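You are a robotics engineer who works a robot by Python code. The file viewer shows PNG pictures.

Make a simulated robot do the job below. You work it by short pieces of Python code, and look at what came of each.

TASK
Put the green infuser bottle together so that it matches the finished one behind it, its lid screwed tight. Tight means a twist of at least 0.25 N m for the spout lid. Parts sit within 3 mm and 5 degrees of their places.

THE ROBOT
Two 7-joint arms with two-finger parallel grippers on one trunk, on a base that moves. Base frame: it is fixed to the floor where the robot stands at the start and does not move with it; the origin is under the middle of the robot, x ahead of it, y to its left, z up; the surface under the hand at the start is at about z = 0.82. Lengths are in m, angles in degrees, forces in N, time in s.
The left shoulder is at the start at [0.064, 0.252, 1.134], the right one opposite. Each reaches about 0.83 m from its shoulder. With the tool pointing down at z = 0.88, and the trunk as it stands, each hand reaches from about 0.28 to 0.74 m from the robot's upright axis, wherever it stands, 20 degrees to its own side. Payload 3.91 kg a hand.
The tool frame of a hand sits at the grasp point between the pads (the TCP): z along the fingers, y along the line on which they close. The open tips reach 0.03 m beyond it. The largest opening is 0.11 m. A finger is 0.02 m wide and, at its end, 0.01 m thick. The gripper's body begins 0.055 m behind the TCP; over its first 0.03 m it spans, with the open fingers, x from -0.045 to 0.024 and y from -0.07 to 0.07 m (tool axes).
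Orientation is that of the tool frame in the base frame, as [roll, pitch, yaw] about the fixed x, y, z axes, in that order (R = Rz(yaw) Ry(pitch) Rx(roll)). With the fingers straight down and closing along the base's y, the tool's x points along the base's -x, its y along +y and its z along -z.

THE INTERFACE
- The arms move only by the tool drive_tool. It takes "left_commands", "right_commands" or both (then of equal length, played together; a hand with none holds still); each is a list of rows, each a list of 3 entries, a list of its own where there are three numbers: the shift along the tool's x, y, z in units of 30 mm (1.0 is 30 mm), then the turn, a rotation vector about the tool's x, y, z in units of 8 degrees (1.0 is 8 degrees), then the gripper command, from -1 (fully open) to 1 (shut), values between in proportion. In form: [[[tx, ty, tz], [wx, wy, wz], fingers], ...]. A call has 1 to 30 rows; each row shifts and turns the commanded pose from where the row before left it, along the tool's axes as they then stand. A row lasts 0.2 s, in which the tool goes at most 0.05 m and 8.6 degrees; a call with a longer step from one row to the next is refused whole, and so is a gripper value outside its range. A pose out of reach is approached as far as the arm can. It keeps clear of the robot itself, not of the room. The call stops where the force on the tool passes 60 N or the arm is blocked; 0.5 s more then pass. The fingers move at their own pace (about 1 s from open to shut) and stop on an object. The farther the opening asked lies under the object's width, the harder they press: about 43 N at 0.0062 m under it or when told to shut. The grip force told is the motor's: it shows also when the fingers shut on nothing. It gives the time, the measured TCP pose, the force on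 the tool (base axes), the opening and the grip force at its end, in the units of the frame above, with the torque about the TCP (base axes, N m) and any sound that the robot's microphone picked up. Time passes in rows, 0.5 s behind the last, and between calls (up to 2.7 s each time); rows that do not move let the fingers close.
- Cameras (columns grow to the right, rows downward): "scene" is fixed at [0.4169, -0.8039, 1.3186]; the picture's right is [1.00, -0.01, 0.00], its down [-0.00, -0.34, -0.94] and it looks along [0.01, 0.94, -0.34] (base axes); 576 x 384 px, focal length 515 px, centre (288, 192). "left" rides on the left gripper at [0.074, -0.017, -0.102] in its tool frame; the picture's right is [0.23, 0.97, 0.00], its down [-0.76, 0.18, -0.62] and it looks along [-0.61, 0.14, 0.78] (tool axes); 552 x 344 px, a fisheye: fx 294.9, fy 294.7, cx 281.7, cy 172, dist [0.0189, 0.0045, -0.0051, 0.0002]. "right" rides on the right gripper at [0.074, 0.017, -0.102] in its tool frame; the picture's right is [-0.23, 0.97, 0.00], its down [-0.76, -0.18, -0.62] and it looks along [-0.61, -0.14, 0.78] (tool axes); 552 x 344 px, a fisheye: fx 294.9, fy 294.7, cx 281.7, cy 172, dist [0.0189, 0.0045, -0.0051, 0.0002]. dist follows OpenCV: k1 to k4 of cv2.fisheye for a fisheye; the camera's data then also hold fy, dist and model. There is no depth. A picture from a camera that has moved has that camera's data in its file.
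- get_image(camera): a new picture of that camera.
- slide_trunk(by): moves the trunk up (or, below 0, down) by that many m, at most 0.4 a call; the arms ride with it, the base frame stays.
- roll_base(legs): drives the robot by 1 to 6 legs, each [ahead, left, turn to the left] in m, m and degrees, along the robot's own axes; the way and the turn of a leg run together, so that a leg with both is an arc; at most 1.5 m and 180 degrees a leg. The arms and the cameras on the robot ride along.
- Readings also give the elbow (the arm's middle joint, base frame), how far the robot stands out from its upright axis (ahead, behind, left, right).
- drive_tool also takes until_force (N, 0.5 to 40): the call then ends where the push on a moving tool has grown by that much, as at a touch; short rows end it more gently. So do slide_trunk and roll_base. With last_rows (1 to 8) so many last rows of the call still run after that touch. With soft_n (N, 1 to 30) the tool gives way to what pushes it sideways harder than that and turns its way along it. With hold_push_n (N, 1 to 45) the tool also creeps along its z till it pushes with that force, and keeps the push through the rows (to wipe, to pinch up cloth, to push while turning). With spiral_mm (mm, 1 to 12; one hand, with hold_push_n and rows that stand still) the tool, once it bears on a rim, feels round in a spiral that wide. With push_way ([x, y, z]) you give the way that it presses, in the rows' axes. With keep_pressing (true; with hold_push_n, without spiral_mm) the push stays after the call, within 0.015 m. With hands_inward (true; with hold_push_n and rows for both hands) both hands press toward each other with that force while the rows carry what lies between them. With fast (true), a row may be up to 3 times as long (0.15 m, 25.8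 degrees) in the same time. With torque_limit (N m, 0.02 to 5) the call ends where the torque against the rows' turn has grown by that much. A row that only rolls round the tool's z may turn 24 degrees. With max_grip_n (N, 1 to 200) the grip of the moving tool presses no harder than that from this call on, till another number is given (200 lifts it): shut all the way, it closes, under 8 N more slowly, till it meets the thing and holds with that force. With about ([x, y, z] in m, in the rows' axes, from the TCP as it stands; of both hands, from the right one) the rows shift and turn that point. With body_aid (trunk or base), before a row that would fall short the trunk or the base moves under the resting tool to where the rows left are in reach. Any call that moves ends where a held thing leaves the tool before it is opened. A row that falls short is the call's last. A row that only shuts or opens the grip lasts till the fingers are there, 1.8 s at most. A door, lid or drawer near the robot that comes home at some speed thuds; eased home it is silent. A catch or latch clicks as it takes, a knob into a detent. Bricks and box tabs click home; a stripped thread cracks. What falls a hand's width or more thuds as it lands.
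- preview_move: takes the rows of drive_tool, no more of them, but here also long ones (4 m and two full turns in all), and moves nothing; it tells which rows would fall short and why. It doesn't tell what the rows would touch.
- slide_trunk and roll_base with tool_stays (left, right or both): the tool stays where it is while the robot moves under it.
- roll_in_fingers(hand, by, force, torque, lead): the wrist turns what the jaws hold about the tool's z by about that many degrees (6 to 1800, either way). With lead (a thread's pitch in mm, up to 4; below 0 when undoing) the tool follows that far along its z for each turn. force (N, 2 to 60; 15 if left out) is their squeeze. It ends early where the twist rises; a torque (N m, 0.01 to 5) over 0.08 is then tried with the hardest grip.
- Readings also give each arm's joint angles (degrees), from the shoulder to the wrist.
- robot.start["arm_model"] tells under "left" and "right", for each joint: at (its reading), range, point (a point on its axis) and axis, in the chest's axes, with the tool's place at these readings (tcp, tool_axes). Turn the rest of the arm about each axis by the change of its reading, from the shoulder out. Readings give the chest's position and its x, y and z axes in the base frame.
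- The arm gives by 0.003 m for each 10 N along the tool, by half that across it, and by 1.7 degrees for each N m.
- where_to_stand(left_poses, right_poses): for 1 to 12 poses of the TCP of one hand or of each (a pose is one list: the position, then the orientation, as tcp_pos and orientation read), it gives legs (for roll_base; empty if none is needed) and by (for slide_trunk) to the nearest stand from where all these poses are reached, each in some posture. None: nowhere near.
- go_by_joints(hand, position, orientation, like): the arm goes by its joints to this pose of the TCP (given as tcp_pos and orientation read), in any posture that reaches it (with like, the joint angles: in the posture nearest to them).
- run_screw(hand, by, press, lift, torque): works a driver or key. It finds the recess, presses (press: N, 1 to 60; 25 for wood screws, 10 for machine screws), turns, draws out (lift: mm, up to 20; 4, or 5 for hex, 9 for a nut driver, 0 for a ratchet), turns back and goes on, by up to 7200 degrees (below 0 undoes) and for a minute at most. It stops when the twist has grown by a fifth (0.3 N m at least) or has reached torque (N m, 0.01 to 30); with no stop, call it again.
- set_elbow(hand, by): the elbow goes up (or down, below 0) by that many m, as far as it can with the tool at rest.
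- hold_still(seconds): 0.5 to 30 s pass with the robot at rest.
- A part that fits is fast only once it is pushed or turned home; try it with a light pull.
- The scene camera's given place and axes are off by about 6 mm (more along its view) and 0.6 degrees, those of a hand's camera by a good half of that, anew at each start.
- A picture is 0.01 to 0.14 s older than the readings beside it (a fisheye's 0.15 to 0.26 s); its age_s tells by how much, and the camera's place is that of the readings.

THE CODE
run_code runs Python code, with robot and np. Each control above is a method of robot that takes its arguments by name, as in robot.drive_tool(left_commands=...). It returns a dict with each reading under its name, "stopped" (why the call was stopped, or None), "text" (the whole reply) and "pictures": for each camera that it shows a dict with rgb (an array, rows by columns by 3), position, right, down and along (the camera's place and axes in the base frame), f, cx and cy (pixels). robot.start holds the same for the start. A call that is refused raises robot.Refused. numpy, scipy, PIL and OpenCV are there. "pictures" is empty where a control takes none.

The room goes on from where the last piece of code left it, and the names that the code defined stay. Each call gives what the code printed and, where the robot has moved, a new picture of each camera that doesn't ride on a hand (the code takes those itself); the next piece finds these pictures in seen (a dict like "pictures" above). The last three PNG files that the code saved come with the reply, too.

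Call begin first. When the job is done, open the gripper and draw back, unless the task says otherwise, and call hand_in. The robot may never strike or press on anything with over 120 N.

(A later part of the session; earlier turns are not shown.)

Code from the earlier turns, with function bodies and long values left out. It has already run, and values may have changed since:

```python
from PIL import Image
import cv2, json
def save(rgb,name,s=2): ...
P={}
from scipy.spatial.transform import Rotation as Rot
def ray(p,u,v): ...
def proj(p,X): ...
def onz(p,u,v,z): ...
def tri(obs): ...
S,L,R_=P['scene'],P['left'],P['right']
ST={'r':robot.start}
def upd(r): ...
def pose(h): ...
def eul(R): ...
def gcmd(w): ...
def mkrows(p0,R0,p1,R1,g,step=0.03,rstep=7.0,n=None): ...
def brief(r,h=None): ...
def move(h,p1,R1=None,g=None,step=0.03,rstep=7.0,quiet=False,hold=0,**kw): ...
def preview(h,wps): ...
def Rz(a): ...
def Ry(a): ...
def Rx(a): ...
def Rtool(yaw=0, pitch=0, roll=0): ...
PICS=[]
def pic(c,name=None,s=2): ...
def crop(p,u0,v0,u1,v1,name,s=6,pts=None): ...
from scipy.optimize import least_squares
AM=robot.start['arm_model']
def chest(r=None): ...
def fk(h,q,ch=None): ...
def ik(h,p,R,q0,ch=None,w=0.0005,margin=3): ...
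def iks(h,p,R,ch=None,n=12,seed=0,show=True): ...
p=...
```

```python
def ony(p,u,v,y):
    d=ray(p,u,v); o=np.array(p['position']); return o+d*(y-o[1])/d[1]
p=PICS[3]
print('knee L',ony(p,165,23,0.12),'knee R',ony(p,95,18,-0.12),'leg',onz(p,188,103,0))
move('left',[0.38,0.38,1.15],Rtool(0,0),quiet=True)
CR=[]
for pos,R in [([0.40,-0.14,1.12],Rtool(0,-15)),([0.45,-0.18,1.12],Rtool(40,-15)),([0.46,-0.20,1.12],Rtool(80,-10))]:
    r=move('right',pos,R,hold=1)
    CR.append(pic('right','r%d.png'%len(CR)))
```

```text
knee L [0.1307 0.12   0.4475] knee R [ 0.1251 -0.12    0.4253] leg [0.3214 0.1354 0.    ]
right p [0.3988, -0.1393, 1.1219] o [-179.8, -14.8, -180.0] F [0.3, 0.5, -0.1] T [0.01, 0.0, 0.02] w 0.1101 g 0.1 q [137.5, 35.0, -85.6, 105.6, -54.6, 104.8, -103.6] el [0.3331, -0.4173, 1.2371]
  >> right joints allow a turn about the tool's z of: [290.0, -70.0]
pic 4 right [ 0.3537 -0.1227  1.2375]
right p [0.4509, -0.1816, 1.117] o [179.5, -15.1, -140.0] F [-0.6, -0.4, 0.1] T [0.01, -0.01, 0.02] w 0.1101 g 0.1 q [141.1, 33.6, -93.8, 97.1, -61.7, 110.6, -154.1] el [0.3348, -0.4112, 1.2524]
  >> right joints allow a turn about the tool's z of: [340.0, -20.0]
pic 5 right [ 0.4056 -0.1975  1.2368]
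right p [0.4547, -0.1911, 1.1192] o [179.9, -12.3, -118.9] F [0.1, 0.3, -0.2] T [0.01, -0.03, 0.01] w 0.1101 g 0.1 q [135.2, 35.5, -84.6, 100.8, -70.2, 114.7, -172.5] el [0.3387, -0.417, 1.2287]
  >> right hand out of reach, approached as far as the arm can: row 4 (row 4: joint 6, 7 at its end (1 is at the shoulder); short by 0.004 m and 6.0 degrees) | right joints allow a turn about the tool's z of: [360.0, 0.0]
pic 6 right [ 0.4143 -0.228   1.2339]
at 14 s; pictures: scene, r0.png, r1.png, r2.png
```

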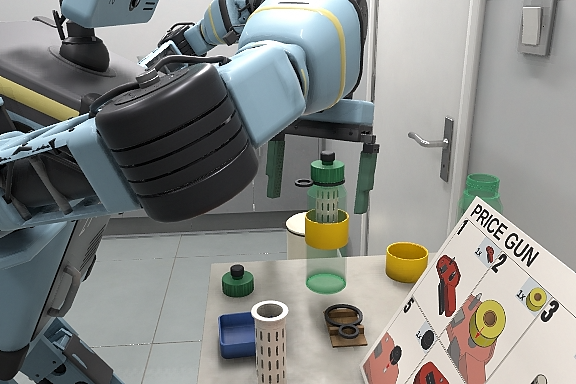

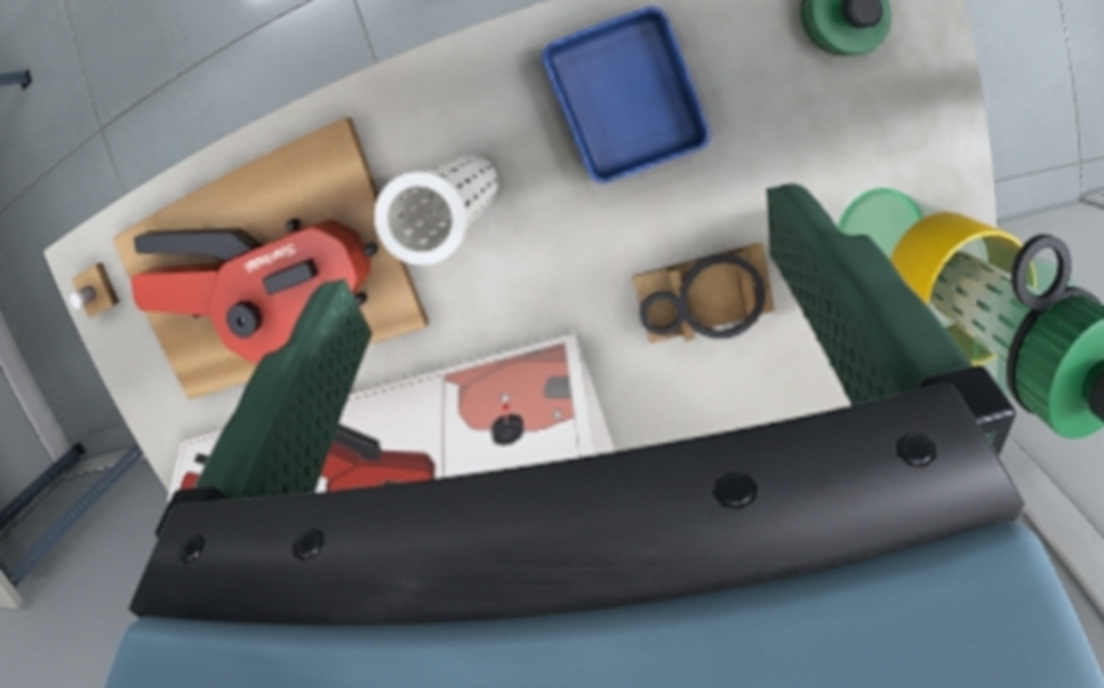

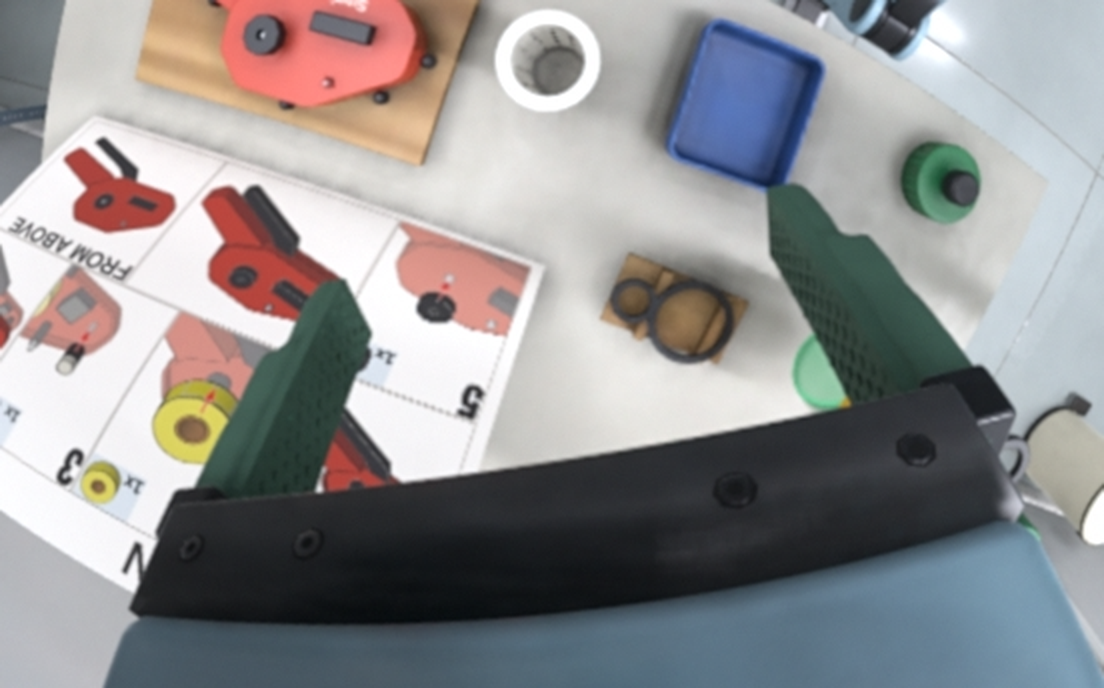

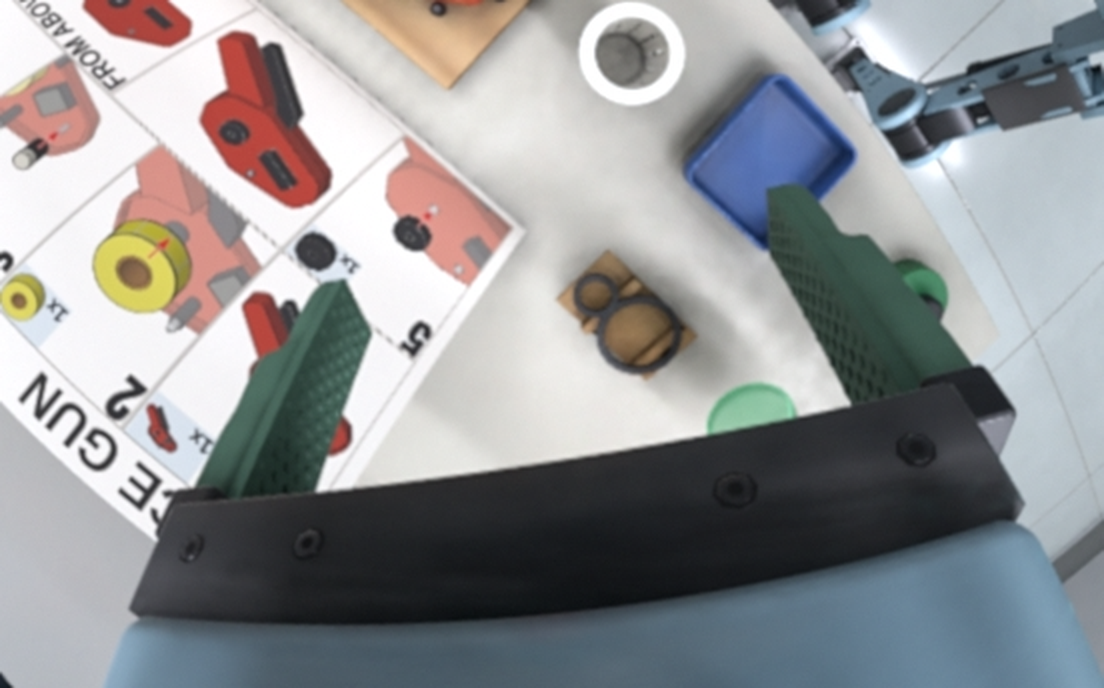

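```python
for pos,R in [([0.42,-0.14,1.14],Rtool(-10,5)),([0.42,-0.16,1.14],Rtool(-50,-12)),([0.42,-0.18,1.14],Rtool(-95,-8)),([0.42,-0.16,1.14],Rtool(-140,-5)),([0.40,-0.14,1.14],Rtool(-175,0))]:
    r=move('right',pos,R,hold=1)
    CR.append(pic('right','r%d.png'%len(CR)))
```

```text
right p [0.4207, -0.1403, 1.1406] o [179.8, 4.7, 170.0] F [-0.5, 0.1, 0.3] T [-0.01, 0.01, 0.0] w 0.1101 g 0.2 q [149.8, 36.5, -93.6, 111.8, -64.4, 94.6, -94.6] el [0.3037, -0.4267, 1.2869]
  >> right joints allow a turn about the tool's z of: [270.0, -80.0]
pic 7 right [ 0.3421 -0.1092  1.2353]
right p [0.418, -0.159, 1.1393] o [-179.9, -11.9, 129.9] F [-0.2, 0.0, 1.0] T [-0.03, -0.01, -0.02] w 0.1101 g 0.0 q [149.5, 41.9, -97.1, 106.7, -51.9, 92.1, -64.0] el [0.2887, -0.4504, 1.2724]
  >> right joints allow a turn about the tool's z of: [250.0, -120.0]
pic 8 right [ 0.3992 -0.108   1.2551]
right p [0.4206, -0.1808, 1.1399] o [-179.9, -8.1, 85.0] F [-0.3, 0.0, 0.5] T [0.0, -0.01, -0.01] w 0.1101 g 0.2 q [152.3, 46.5, -98.2, 112.2, -58.3, 89.6, -19.0] el [0.2707, -0.4724, 1.2767]
  >> right joints allow a turn about the tool's z of: [200.0, -160.0]
pic 9 right [ 0.4424 -0.124   1.2517]
right p [0.4209, -0.1592, 1.1403] o [-180.0, -5.1, 39.9] F [-0.1, -0.2, -0.1] T [-0.02, -0.03, -0.01] w 0.1101 g 0.1 q [152.3, 41.5, -97.1, 112.9, -62.0, 90.7, 31.1] el [0.2856, -0.4505, 1.2869]
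  >> right joints allow a turn about the tool's z of: [150.0, -210.0]
pic 10 right [ 0.4806 -0.1319  1.2482]
right p [0.3983, -0.14, 1.1401] o [180.0, 0.2, 4.8] F [-0.8, 1.0, -0.9] T [0.0, 0.02, -0.02] w 0.1101 g 0.0 q [154.1, 36.9, -98.4, 112.8, -57.3, 92.2, 69.5] el [0.2905, -0.43, 1.3045]
  >> right joints allow a turn about the tool's z of: [110.0, -250.0]
pic 11 right [ 0.4737 -0.1513  1.241 ]
at 24 s; pictures: scene, r5.png, r6.png, r7.png
```

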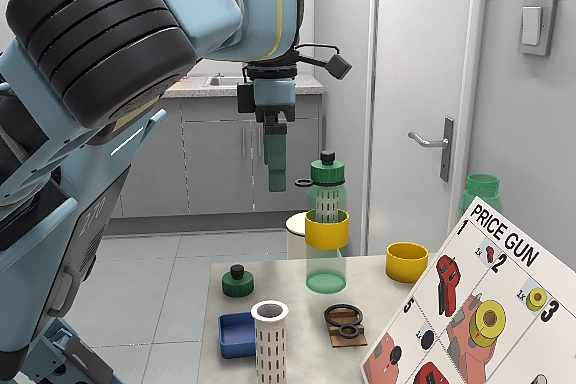

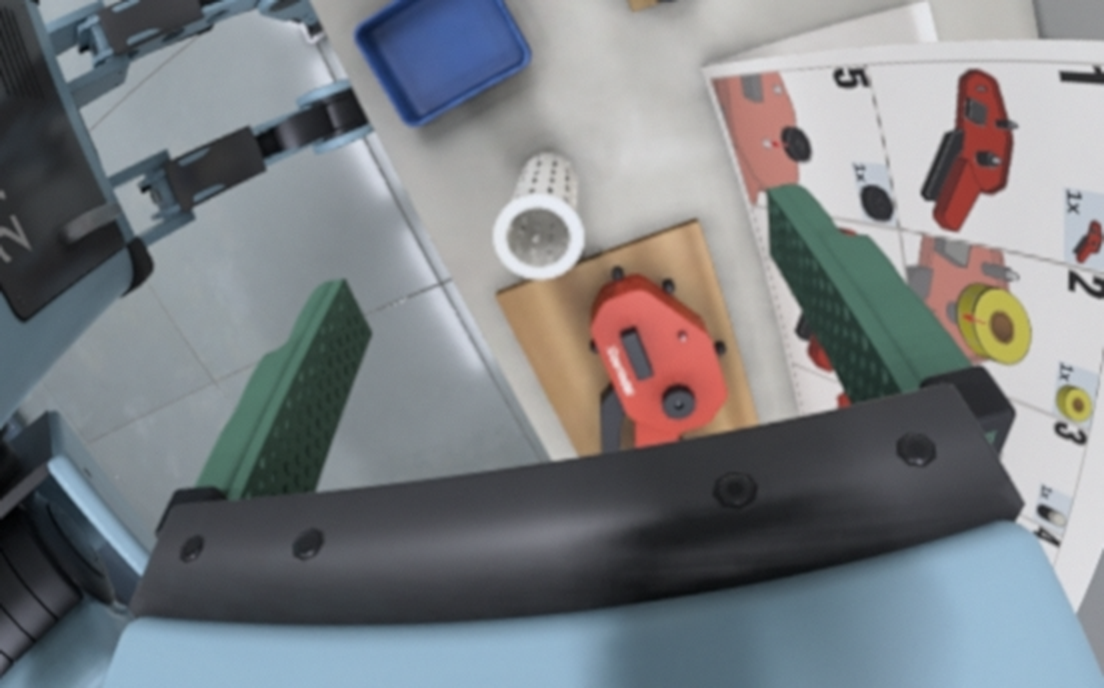

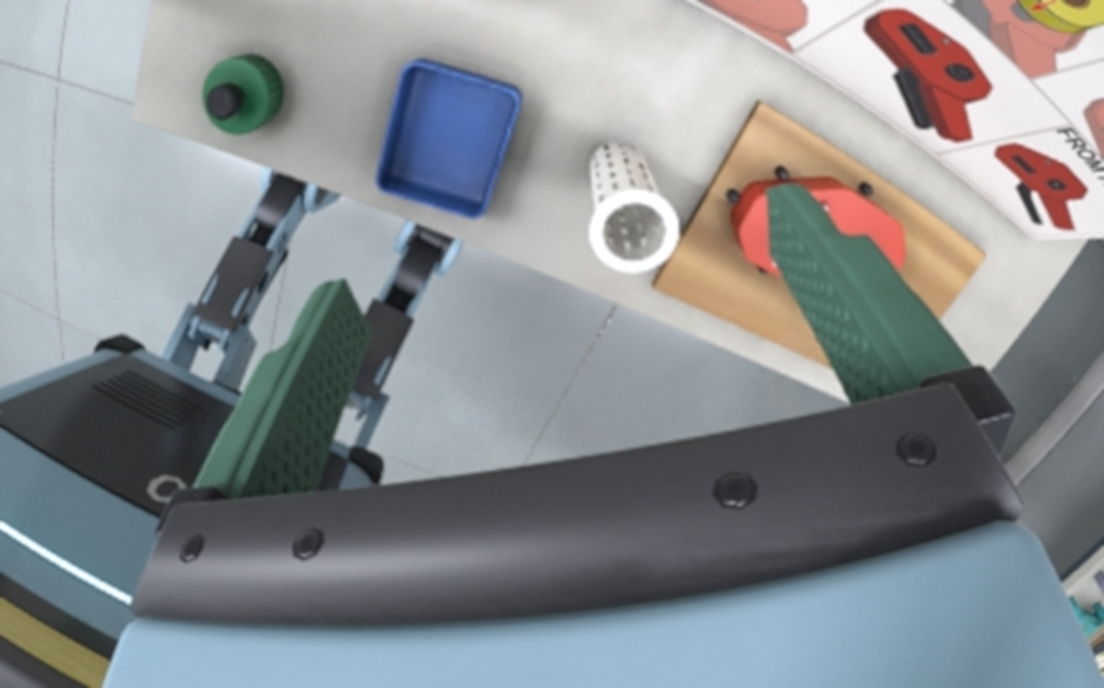

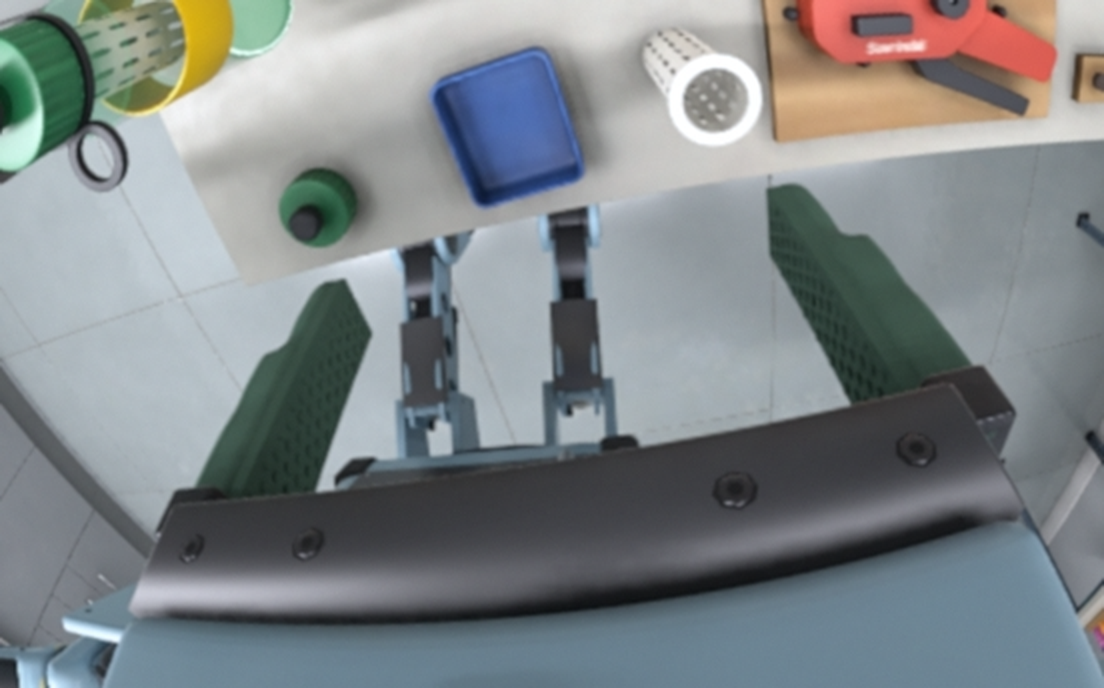

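```python
CAL={'left':np.zeros(6),'right':np.zeros(6)}
def cam(p,x):
    Rc=np.stack([p['right'],p['down'],p['along']],1)
    U,_,Vt=np.linalg.svd(Rc); Rc=U@Vt
    R2=Rc@cv2.Rodrigues(np.array(x[3:6],float))[0]
    q=dict(p); q['position']=np.array(p['position'])+Rc@x[:3]; q['right'],q['down'],q['along']=R2.T
    return q
def crays(p,uv):
    uv=np.atleast_2d(uv)
    xd=(uv[:,0]-p['cx'])/p['f']; yd=(uv[:,1]-p['cy'])/p['fy']; td=np.hypot(xd,yd); k=p['dist']; t=td.copy()
    for i in range(10):
        t=t-(t*(1+k[0]*t**2+k[1]*t**4+k[2]*t**6+k[3]*t**8)-td)/(1+3*k[0]*t**2+5*k[1]*t**4+7*k[2]*t**6+9*k[3]*t**8)
    s=np.sin(t)/np.maximum(td,1e-9)
    return np.stack([xd*s,yd*s,np.cos(t)],1)
def wrays(p,uv): return crays(p,uv)@np.stack([p['right'],p['down'],p['along']])
MASK={}
m=np.full((344,552),255,np.uint8)
cv2.fillPoly(m,[np.array([(0,344),(55,300),(80,240),(125,170),(160,133),(180,135),(192,165),(170,240),(418,198),(378,130),(378,86),(405,86),(445,115),(490,178),(515,200),(518,260),(552,310),(552,344)],np.int32)],0); MASK['right']=m
m=np.full((344,552),255,np.uint8)
cv2.fillPoly(m,[np.array([(0,344),(0,290),(30,235),(20,210),(50,155),(65,155),(115,98),(155,73),(178,76),(178,120),(140,178),(392,218),(366,152),(382,120),(405,125),(435,160),(480,230),(508,290),(535,344)],np.int32)],0); MASK['left']=m
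def feats(p,h):
    if 'kp' in p: return
    g=cv2.cvtColor(p['rgb'],cv2.COLOR_RGB2GRAY)
    sift=cv2.SIFT_create(contrastThreshold=0.015,enable_precise_upscale=True)
    kp,de=sift.detectAndCompute(g,MASK[h])
    p['kp']=np.array([k.pt for k in kp]); p['de']=de
def epi(a,b,ua,ub):
    da=wrays(a,ua); db=wrays(b,ub); t=b['position']-a['position']; t=t/np.linalg.norm(t)
    na=np.cross(t,da); nb=np.cross(t,db)
    e=np.sum(na*db,1)/np.sqrt(np.sum(na**2,1)+np.sum(nb**2,1)+1e-9)
    return e*295
def calib(h,pics,show=True):
    for p in pics: feats(p,h)
    M=[]; bf=cv2.BFMatcher()
    for i in range(len(pics)):
        for j in range(i+1,len(pics)):
            a,b=pics[i],pics[j]
            if np.linalg.norm(a['position']-b['position'])<0.02: continue
            ms=[x for x,y in bf.knnMatch(a['de'],b['de'],k=2) if x.distance<0.75*y.distance]
            if not ms: continue
            ua=a['kp'][[x.queryIdx for x in ms]]; ub=b['kp'][[x.trainIdx for x in ms]]
            ok=np.abs(epi(a,b,ua,ub))<5
            for k in np.where(ok)[0]:
                X,_=tri([(a,*ua[k]),(b,*ub[k])])
                if not(0.2<X[0]<0.95 and 0.79<X[2]<1.12 and -0.8<X[1]<0.3): ok[k]=False
            if ok.sum()>=3: M.append((i,j,ua[ok],ub[ok]))
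    def f(x):
        cs=[cam(p,x) for p in pics]
        return np.concatenate([epi(cs[i],cs[j],ua,ub) for i,j,ua,ub in M]+[x[:3]/0.004*0.5,x[3:]/0.007*0.5])
    s=least_squares(f,np.zeros(6),loss='soft_l1',f_scale=0.4,x_scale=0.003)
    cov=np.linalg.inv(s.jac.T@s.jac)*0.4**2
    print([(i,j,len(u)) for i,j,u,_ in M])
    print('med err',np.median(np.abs(f(np.zeros(6)))),'->',np.median(np.abs(f(s.x))),'t mm',s.x[:3]*1000,'rot deg',np.degrees(s.x[3:]),'sd',np.sqrt(np.diag(cov))*[1e3,1e3,1e3,57,57,57])
    return s.x
CAL['right']=calib('right',CR+[R_])
```

```text
[(0, 1, 36), (0, 2, 22), (0, 4, 70), (0, 5, 29), (0, 6, 19), (0, 7, 23), (0, 8, 53), (1, 2, 151), (1, 3, 34), (1, 4, 12), (1, 5, 20), (1, 8, 38), (2, 3, 55), (2, 4, 13), (2, 5, 40), (2, 8, 62), (3, 4, 79), (3, 5, 42), (3, 6, 16), (3, 7, 17), (3, 8, 99), (4, 5, 60), (4, 6, 12), (4, 7, 10), (4, 8, 34), (5, 6, 22), (5, 7, 27), (5, 8, 30), (6, 7, 32), (6, 8, 14)]
med err 2.131292111741054 -> 0.7325787215257629 t mm [-2.4844 -3.9529  2.3917] rot deg [0.0272 0.738  0.6599] sd [0.3167 0.2784 0.5559 0.0325 0.0445 0.0534]
at 24 s; pictures: none, as the robot has not moved
```

```python
def matches(h,pics):
    for p in pics: feats(p,h)
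    M=[]; bf=cv2.BFMatcher(); cs=[cam(p,CAL[h]) for p in pics]
    for i in range(len(pics)):
        for j in range(i+1,len(pics)):
            a,b=cs[i],cs[j]
            if np.linalg.norm(a['position']-b['position'])<0.02: continue
            ms=[x for x,y in bf.knnMatch(a['de'],b['de'],k=2) if x.distance<0.75*y.distance]
            if not ms: continue
            ua=a['kp'][[x.queryIdx for x in ms]]; ub=b['kp'][[x.trainIdx for x in ms]]
            ok=np.abs(epi(a,b,ua,ub))<5
            for k in np.where(ok)[0]:
                X,_=tri([(a,*ua[k]),(b,*ub[k])])
                if not(0.2<X[0]<0.95 and 0.79<X[2]<1.12 and -0.8<X[1]<0.3): ok[k]=False
            if ok.sum()>=3: M.append((i,j,ua[ok],ub[ok]))
    return M
def calib2(h,pics,st=0.0004,sr=0.12,intr=False):
    M=matches(h,pics); n=len(pics)
    def cams(x):
        cs=[cam(p,x[:6]+x[9+6*i:15+6*i]) for i,p in enumerate(pics)]
        for c in cs: c['f']=c['f']*(1+x[6]); c['fy']=c['fy']*(1+x[6]); c['cx']=c['cx']+x[7]*300; c['cy']=c['cy']+x[8]*300
        return cs
    sig=np.r_[[0.004]*3,[0.007]*3,[0.01 if intr else 1e-5]*3,np.tile([st]*3+[np.radians(sr)]*3,n)]
    def f(x):
        cs=cams(x); e=np.concatenate([epi(cs[i],cs[j],ua,ub) for i,j,ua,ub in M])/0.4
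        e=np.sign(e)*np.sqrt(np.log1p(e**2))
        return np.r_[e,x/sig]
    x0=np.zeros(9+6*n); x0[:6]=CAL[h]
    s=least_squares(f,x0,x_scale=sig,max_nfev=40)
    cs=cams(s.x); e=np.concatenate([epi(cs[i],cs[j],ua,ub) for i,j,ua,ub in M])
    cov=np.linalg.inv(s.jac.T@s.jac)
    print('n',len(e),'cost',s.cost,'med',np.median(np.abs(e)),'t',s.x[:3]*1e3,'r',np.degrees(s.x[3:6]),'intr',s.x[6:9],'sd',np.sqrt(np.diag(cov))[:6]*[1e3,1e3,1e3,57,57,57])
    print(np.round(s.x[9:].reshape(n,6)*[1e3,1e3,1e3,57.3,57.3,57.3],2))
    return s.x
x=calib2('right',CR+[R_]); x2=calib2('right',CR+[R_],intr=True)
for p in CR:
    r=p['state']; pp=np.array(r['right_tcp_pos']); RR=Rot.from_euler('xyz',r['right_orientation'],degrees=True).as_matrix()
    print(RR.T@(p['position']-pp),RR.T@p['along'],RR.T@p['right'])
```

```text
n 1401 cost 674.7576702165518 med 0.27530859003218056 t [ 1.0643 -2.8217 -3.635 ] r [-0.1329  0.6455  0.1865] intr [-0. -0.  0.] sd [0.4159 1.1079 1.9079 0.0709 0.1335 0.2066]
[[-0.02 -0.1  -0.36  0.03 -0.1  -0.31]
 [ 0.32 -0.75 -0.17  0.1  -0.2   1.21]
 [ 0.02  0.82 -0.42 -0.12  0.07 -0.27]
 [ 0.2   0.05 -0.25 -0.03  0.05 -0.15]
 [-0.33  0.61  0.97 -0.16  0.07  0.09]
 [ 0.06 -0.18  0.28  0.12 -0.15  0.09]
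 [-0.13 -0.52 -0.2   0.11  0.33 -0.54]
 [-0.08 -0.25  0.27  0.05 -0.06  0.02]
 [-0.03  0.29 -0.15 -0.11  0.05 -0.13]]
n 1401 cost 670.905992591138 med 0.2673286277912225 t [ 0.6913 -1.1221 -2.9312] r [-0.6715  0.4102  0.1198] intr [ 0.0003 -0.0053  0.0137] sd [0.4597 1.1995 2.1106 0.1997 0.2143 0.2107]
[[-0.05 -0.08 -0.39  0.02 -0.1  -0.32]
 [ 0.33 -0.79 -0.07  0.11 -0.21  1.2 ]
 [ 0.02  0.76 -0.32 -0.11  0.08 -0.29]
 [ 0.19  0.05 -0.34 -0.02  0.05 -0.16]
 [-0.31  0.63  0.98 -0.17  0.07  0.09]
 [ 0.05 -0.19  0.16  0.12 -0.15  0.1 ]
 [-0.12 -0.49 -0.18  0.09  0.33 -0.55]
 [-0.08 -0.26  0.28  0.05 -0.07  0.04]
 [-0.02  0.37 -0.15 -0.16  0.04 -0.1 ]]
[ 0.0731  0.0162 -0.1003] [-0.6074 -0.1404  0.782 ] [-0.2271  0.9739 -0.0016]
[ 0.0746  0.0178 -0.1038] [-0.6054 -0.1407  0.7833] [-0.2275  0.9737 -0.001 ]
[ 0.0751  0.0177 -0.101 ] [-0.6073 -0.1413  0.7818] [-0.227   0.9739 -0.0003]
[ 0.0748  0.0173 -0.1011] [-0.6093 -0.1416  0.7803] [-0.2272  0.9739 -0.0008]
[ 0.074   0.0181 -0.1028] [-0.6039 -0.1432  0.7841] [-0.2283  0.9736  0.0019]
[ 0.0737  0.0166 -0.1025] [-0.6079 -0.1395  0.7816] [-0.2265  0.974  -0.0023]
[ 0.0727  0.0174 -0.1018] [-0.6057 -0.1417  0.7831] [-0.227   0.974   0.0007]
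[ 0.0738  0.0176 -0.1012] [-0.605  -0.1403  0.7837] [-0.2266  0.974  -0.0004]
at 24 s; pictures: none, as the robot has not moved
```

```python
r=move('right',[0.42,-0.14,1.14],Rtool(-120,0),quiet=True)
print(r['time_s'],r['right_tcp_pos'],r['right_orientation'],r['right_joint angles'],r['chest position'])
for i in range(4):
    r=robot.get_image(camera='right'); p=r['pictures']['right']; print(' img',r.keys() if i==0 else '',r.get('time_s'),p['position'],p['along'],p['right'],p['age_s'])
    r=upd(robot.hold_still(seconds=0.5)); print(r['time_s'],r['right_tcp_pos'],r['right_orientation'],r['right_joint angles'],r['chest position'])
```

```text
26.4 [0.4219, -0.1406, 1.1393] [179.8, -0.3, 60.5] [145.6, 36.3, -89.9, 108.7, -62.7, 98.2, 13.9] [0.0467, 0.0004, 1.142]
 img dict_keys(['stopped', 'text', 'taken', 'pictures']) None [ 0.4734 -0.0852  1.2406] [-0.4173 -0.4572 -0.7854] [ 0.737  -0.6758  0.0018] 0.18
26.9 [0.4216, -0.1405, 1.1393] [179.8, -0.3, 60.4] [145.6, 36.3, -89.9, 108.7, -62.7, 98.2, 14.1] [0.0466, 0.0004, 1.142]
 img  None [ 0.4733 -0.0852  1.2406] [-0.4187 -0.4562 -0.7853] [ 0.7351 -0.6781  0.002 ] 0.19
27.4 [0.4216, -0.1405, 1.1393] [179.8, -0.3, 60.3] [145.6, 36.3, -89.9, 108.7, -62.7, 98.2, 14.2] [0.0466, 0.0004, 1.142]
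 img  None [ 0.4732 -0.0852  1.2406] [-0.4188 -0.456  -0.7853] [ 0.7347 -0.6784  0.0022] 0.167
27.9 [0.4216, -0.1405, 1.1393] [179.8, -0.3, 60.3] [145.6, 36.3, -89.9, 108.7, -62.7, 98.2, 14.2] [0.0466, 0.0004, 1.142]
 img  None [ 0.4732 -0.0853  1.2406] [-0.4188 -0.4559 -0.7854] [ 0.7347 -0.6785  0.0021] 0.177
28.4 [0.4216, -0.1405, 1.1393] [179.8, -0.3, 60.3] [145.6, 36.3, -89.9, 108.7, -62.7, 98.2, 14.2] [0.0466, 0.0004, 1.142]
at 28 s; pictures: scene
```

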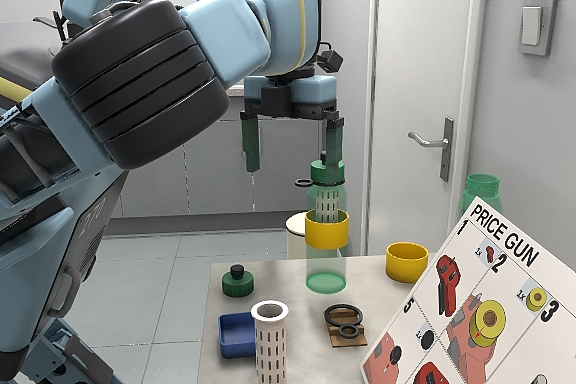

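```python
def nomcam(h):
    sg=1 if h=='right' else -1
    al=np.array([-0.6065,-0.1413*sg,0.7824]); rt=np.array([-0.2272*sg,0.9738,0]); al/=np.linalg.norm(al); rt-=al*(rt@al); rt/=np.linalg.norm(rt)
    q={k:P[h][k] for k in ('f','fy','cx','cy','dist','model')}
    q.update(position=np.array([0.074,0.017*sg,-0.102]),right=rt,along=al,down=np.cross(al,rt)); return q
def pic(c,name=None,s=2,settle=0.7):
    if settle: upd(robot.hold_still(seconds=settle))
    r=robot.get_image(camera=c); p=r['pictures'][c]; p['state']=ST['r']; p['h']=c; PICS.append(p)
    if name is not False: save(p['rgb'],name or (c+'.png'),s)
    print('pic',len(PICS)-1,c,p['position']); return p
tips=np.array([[0.01,-0.055,0.03],[-0.01,-0.055,0.03],[0.01,0.055,0.03],[-0.01,0.055,0.03]])
print(proj(nomcam('right'),tips),proj(cam(nomcam('right'),x[:6]),tips)); print(proj(nomcam('left'),tips))
av=np.median(np.stack([p['rgb'] for p in CR]),0).astype(np.uint8)
crop({'rgb':av},130,120,210,200,'a.png',10,proj(nomcam('right'),tips))
crop({'rgb':av},365,75,445,155,'b.png',10,proj(nomcam('right'),tips))
```

```text
[[178.7323 133.8076]
 [192.7606 162.6011]
 [385.7644  90.8683]
 [387.3596 124.9995]] [[175.5711 139.3734]
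 [189.4865 167.2336]
 [378.2279  97.0854]
 [379.9639 130.17  ]]
[[177.6356  90.8683]
 [176.0404 124.9995]
 [384.6677 133.8076]
 [370.6394 162.6011]]
at 28 s; pictures: a.png, b.png
```

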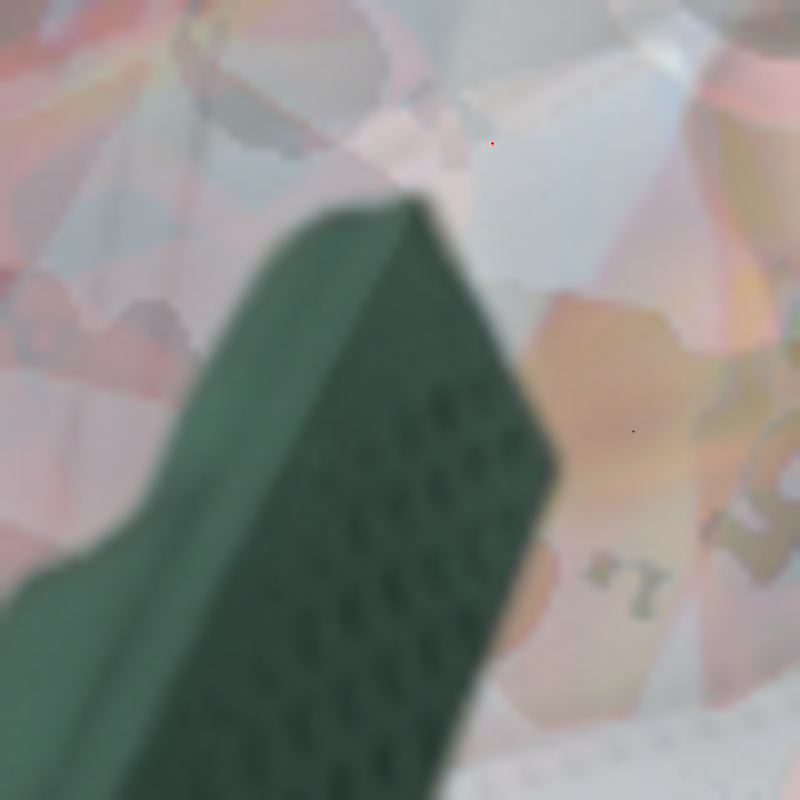

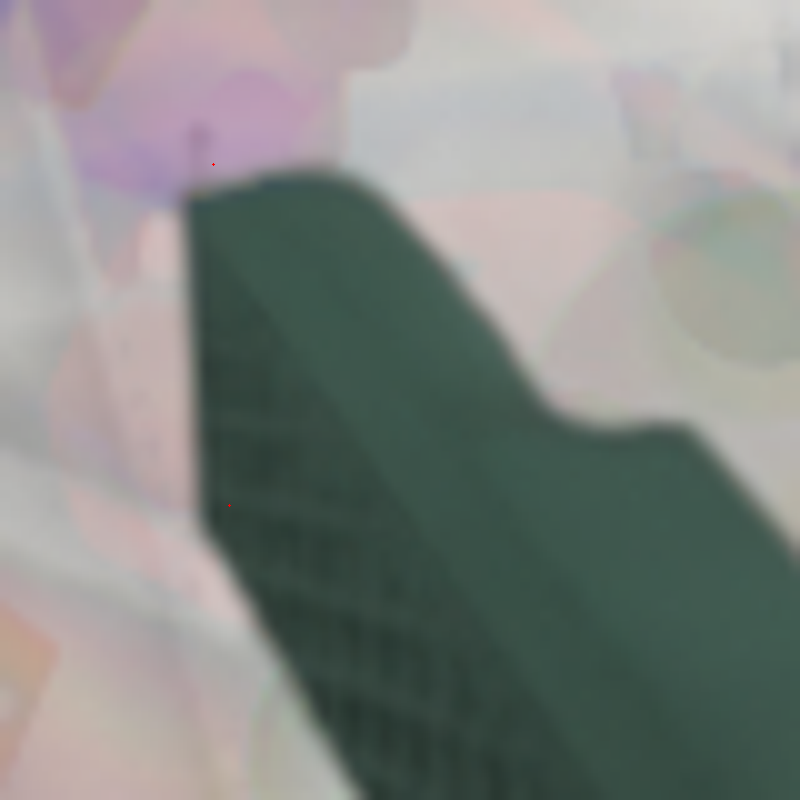

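```python
CR2=[]
for pos,R in [([0.42,-0.25,1.10],Rtool(-70,-10)),([0.45,-0.27,1.08],Rtool(-20,-10)),([0.43,-0.30,1.08],Rtool(30,-10)),([0.36,-0.30,1.15],Rtool(10,10))]:
    r=move('right',pos,R,quiet=True)
    CR2.append(pic('right',False))
move('right',[0.30,-0.42,1.15],Rtool(0,0),g=1,hold=3)
RC=pic('right','rc.png')
move('right',[0.30,-0.42,1.15],Rtool(0,0),g=-1,hold=3,quiet=True)
CL=[]
for pos,R in [([0.42,0.0,1.17],Rtool(-20,-5)),([0.44,-0.08,1.16],Rtool(-45,0)),([0.42,-0.08,1.16],Rtool(0,0)),([0.42,-0.10,1.16],Rtool(40,-5)),([0.44,-0.10,1.16],Rtool(85,-10))]:
    r=move('left',pos,R)
    CL.append(pic('left','l%d.png'%(len(CL)%2)))
```

```text
pic 12 right [ 0.4167 -0.1912  1.2135]
pic 13 right [ 0.4036 -0.2375  1.1931]
pic 14 right [ 0.3732 -0.3126  1.1937]
pic 15 right [ 0.2661 -0.3024  1.2365]
right p [0.3141, -0.3904, 1.1511] o [180.0, 2.3, -177.8] F [0.4, 0.3, 0.1] T [0.03, 0.0, 0.01] w 0.0001 g 33.6 q [163.3, 82.6, -96.7, 125.6, -61.8, 115.8, -133.0] el [0.1157, -0.5777, 1.1852]
  >> right hand out of reach, approached as far as the arm can: row 4 (row 4: joint 1, 6 at its end (1 is at the shoulder); short by 0.005 m and 1.0 degrees) | right joints allow a turn about the tool's z of: [300.0, -30.0]
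pic 16 right [ 0.2359 -0.3781  1.2481]
left p [0.4182, -0.0007, 1.1663] o [179.8, -5.4, 159.9] F [-0.1, 0.6, 0.2] T [0.02, -0.03, 0.02] w 0.1101 g 0.1 q [149.5, 10.7, -92.0, 87.4, -53.8, 98.5, -121.8] el [0.3455, 0.2816, 1.3094]
  >> left joints allow a turn about the tool's z of: [60.0, -310.0]
pic 17 left [0.3521 0.0066 1.2747]
left p [0.4393, -0.0815, 1.1621] o [-179.9, 0.2, 134.7] F [-0.6, 0.0, -0.4] T [-0.02, 0.0, 0.01] w 0.1101 g 0.0 q [145.8, -1.8, -88.8, 74.7, -62.0, 97.3, -146.5] el [0.3562, 0.2104, 1.2975]
  >> left joints allow a turn about the tool's z of: [30.0, -330.0]
pic 18 left [ 0.3729 -0.0407  1.2629]
left p [0.4203, -0.0809, 1.1591] o [-179.9, 0.0, 179.9] F [0.2, -0.5, 0.2] T [-0.03, -0.01, 0.0] w 0.1101 g 0.1 q [151.5, -1.0, -94.4, 79.0, -55.2, 92.0, -100.8] el [0.3407, 0.2149, 1.3205]
  >> left joints allow a turn about the tool's z of: [80.0, -280.0]
pic 19 left [ 0.3456 -0.0976  1.2615]
left p [0.4202, -0.0993, 1.1609] o [179.5, -5.0, -139.8] F [-0.4, 0.4, -1.3] T [0.02, 0.01, 0.01] w 0.1101 g 0.1 q [155.3, -4.0, -100.8, 74.1, -45.0, 87.7, -65.9] el [0.3274, 0.1985, 1.3338]
  >> left joints allow a turn about the tool's z of: [120.0, -100.0]
pic 20 left [ 0.3818 -0.1539  1.2674]
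left p [0.4415, -0.0997, 1.1592] o [-179.9, -10.1, -95.0] F [-0.3, -0.4, 0.0] T [0.0, 0.01, 0.02] w 0.1101 g 0.0 q [155.0, -0.4, -102.1, 77.1, -46.5, 79.1, -22.6] el [0.3297, 0.2196, 1.3344]
  >> left joints allow a turn about the tool's z of: [160.0, -210.0]
pic 21 left [ 0.452  -0.1565  1.2718]
at 55 s; pictures: scene, rc.png, l1.png, l0.png
```

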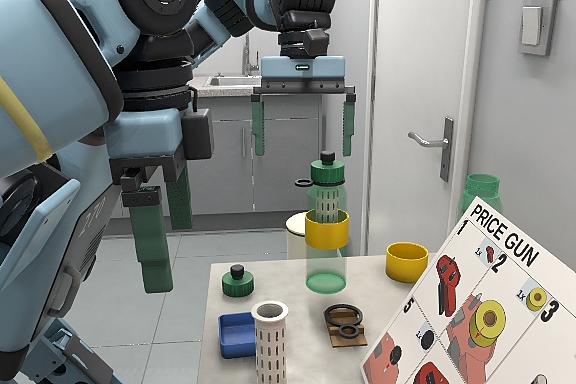

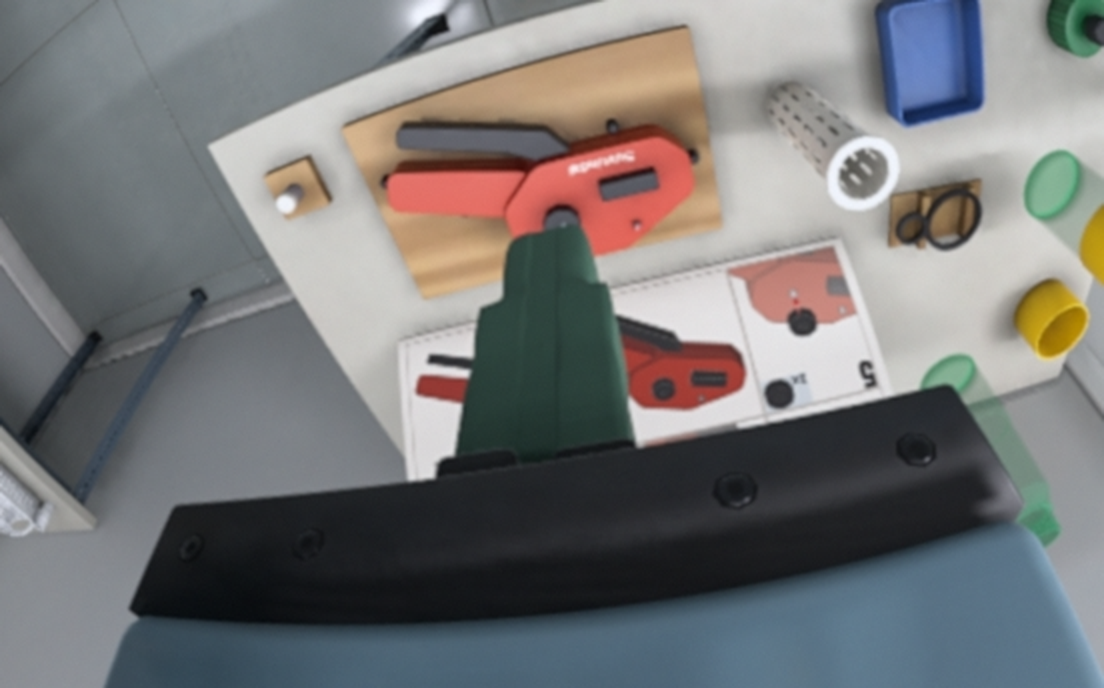

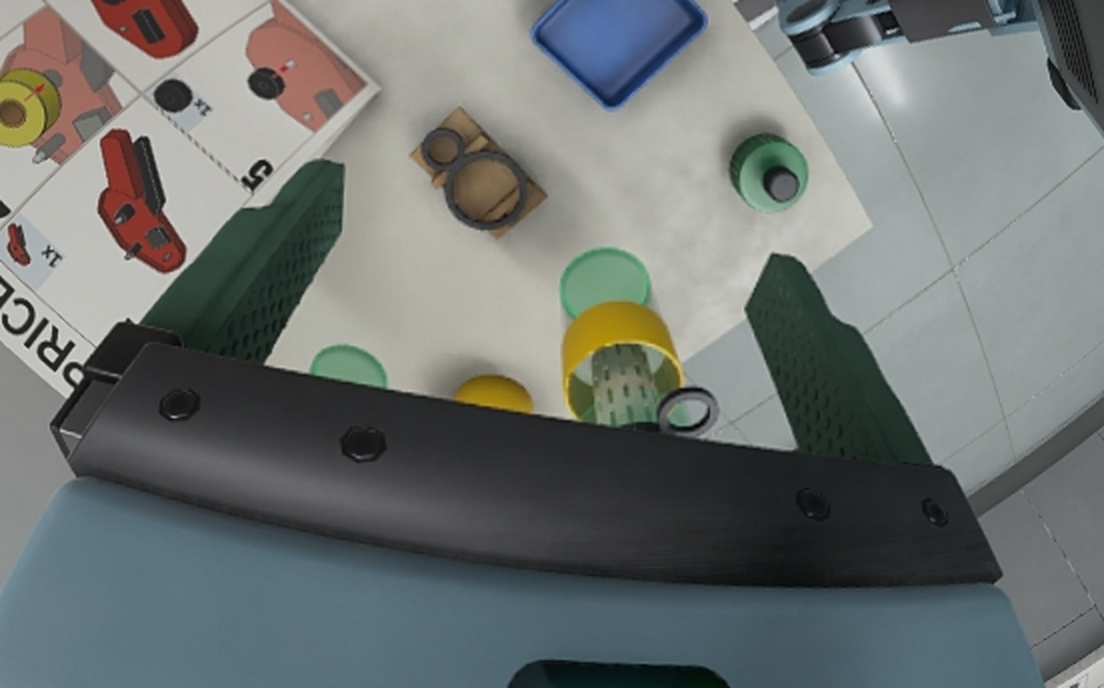

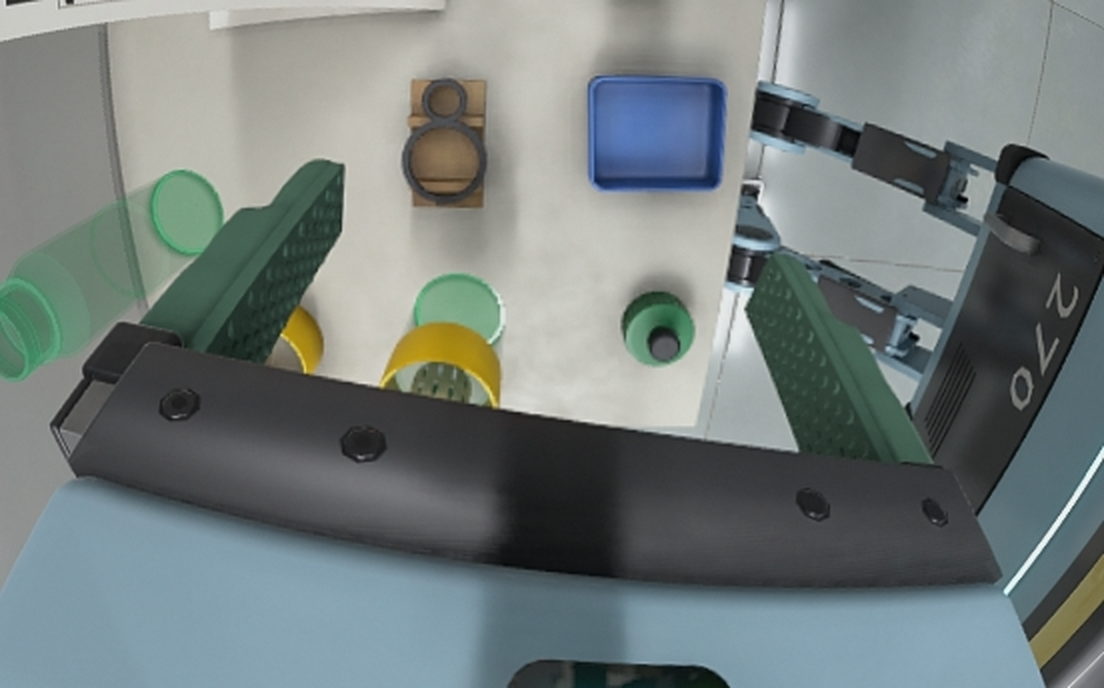

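```python
for pos,R in [([0.48,-0.05,1.16],Rtool(130,-10)),([0.52,-0.03,1.16],Rtool(170,-10)),([0.52,-0.05,1.17],Rtool(-60,35,180)),([0.50,-0.05,1.17],Rtool(-65,70,180))]:
    r=move('left',pos,R)
    CL.append(pic('left','l%d.png'%(len(CL)%2)))
av=np.median(np.stack([p['rgb'] for p in CL]),0).astype(np.uint8)
a=cv2.resize(av[65:135,130:190],None,fx=10,fy=10,interpolation=cv2.INTER_CUBIC); b=cv2.resize(av[110:180,355:415],None,fx=10,fy=10,interpolation=cv2.INTER_CUBIC)
Image.fromarray(np.hstack([a,b])).save('a.png')
```

```text
left p [0.4783, -0.0495, 1.16] o [-179.9, -10.0, -50.0] F [0.4, 0.0, 0.1] T [0.01, 0.03, 0.01] w 0.1101 g 0.0 q [155.2, 5.8, -103.1, 81.0, -54.9, 79.6, 20.8] el [0.3305, 0.255, 1.3344]
  >> left joints allow a turn about the tool's z of: [200.0, -160.0]
pic 22 left [ 0.5274 -0.081   1.2724]
left p [0.5198, -0.0298, 1.1594] o [-179.7, -10.0, -9.7] F [-0.7, -0.3, 0.4] T [-0.02, -0.04, 0.02] w 0.1101 g 0.1 q [156.4, 2.7, -109.1, 73.6, -56.1, 82.3, 54.2] el [0.3291, 0.2406, 1.3381]
  >> left joints allow a turn about the tool's z of: [230.0, -130.0]
pic 23 left [ 0.5762 -0.0231  1.2728]
left p [0.5212, -0.0517, 1.1729] o [179.9, -35.0, -60.1] F [0.0, -0.1, 0.0] T [-0.03, -0.03, -0.02] w 0.1101 g 0.0 q [147.5, 17.9, -96.2, 90.5, -68.8, 59.1, 13.6] el [0.3456, 0.3273, 1.2957]
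  >> left joints allow a turn about the tool's z of: [190.0, -180.0]
pic 24 left [ 0.5381 -0.045   1.2975]
left p [0.4992, -0.0493, 1.1686] o [-179.1, -70.1, -65.8] F [0.5, -0.5, -0.4] T [-0.01, 0.0, 0.03] w 0.1101 g 0.1 q [139.1, 33.1, -98.2, 114.4, -111.7, 21.4, 43.0] el [0.3363, 0.4108, 1.2395]
  >> left joints allow a turn about the tool's z of: [280.0, -180.0]
pic 25 left [0.4847 0.0211 1.2723]
at 64 s; pictures: scene, l1.png, l0.png, a.png
```

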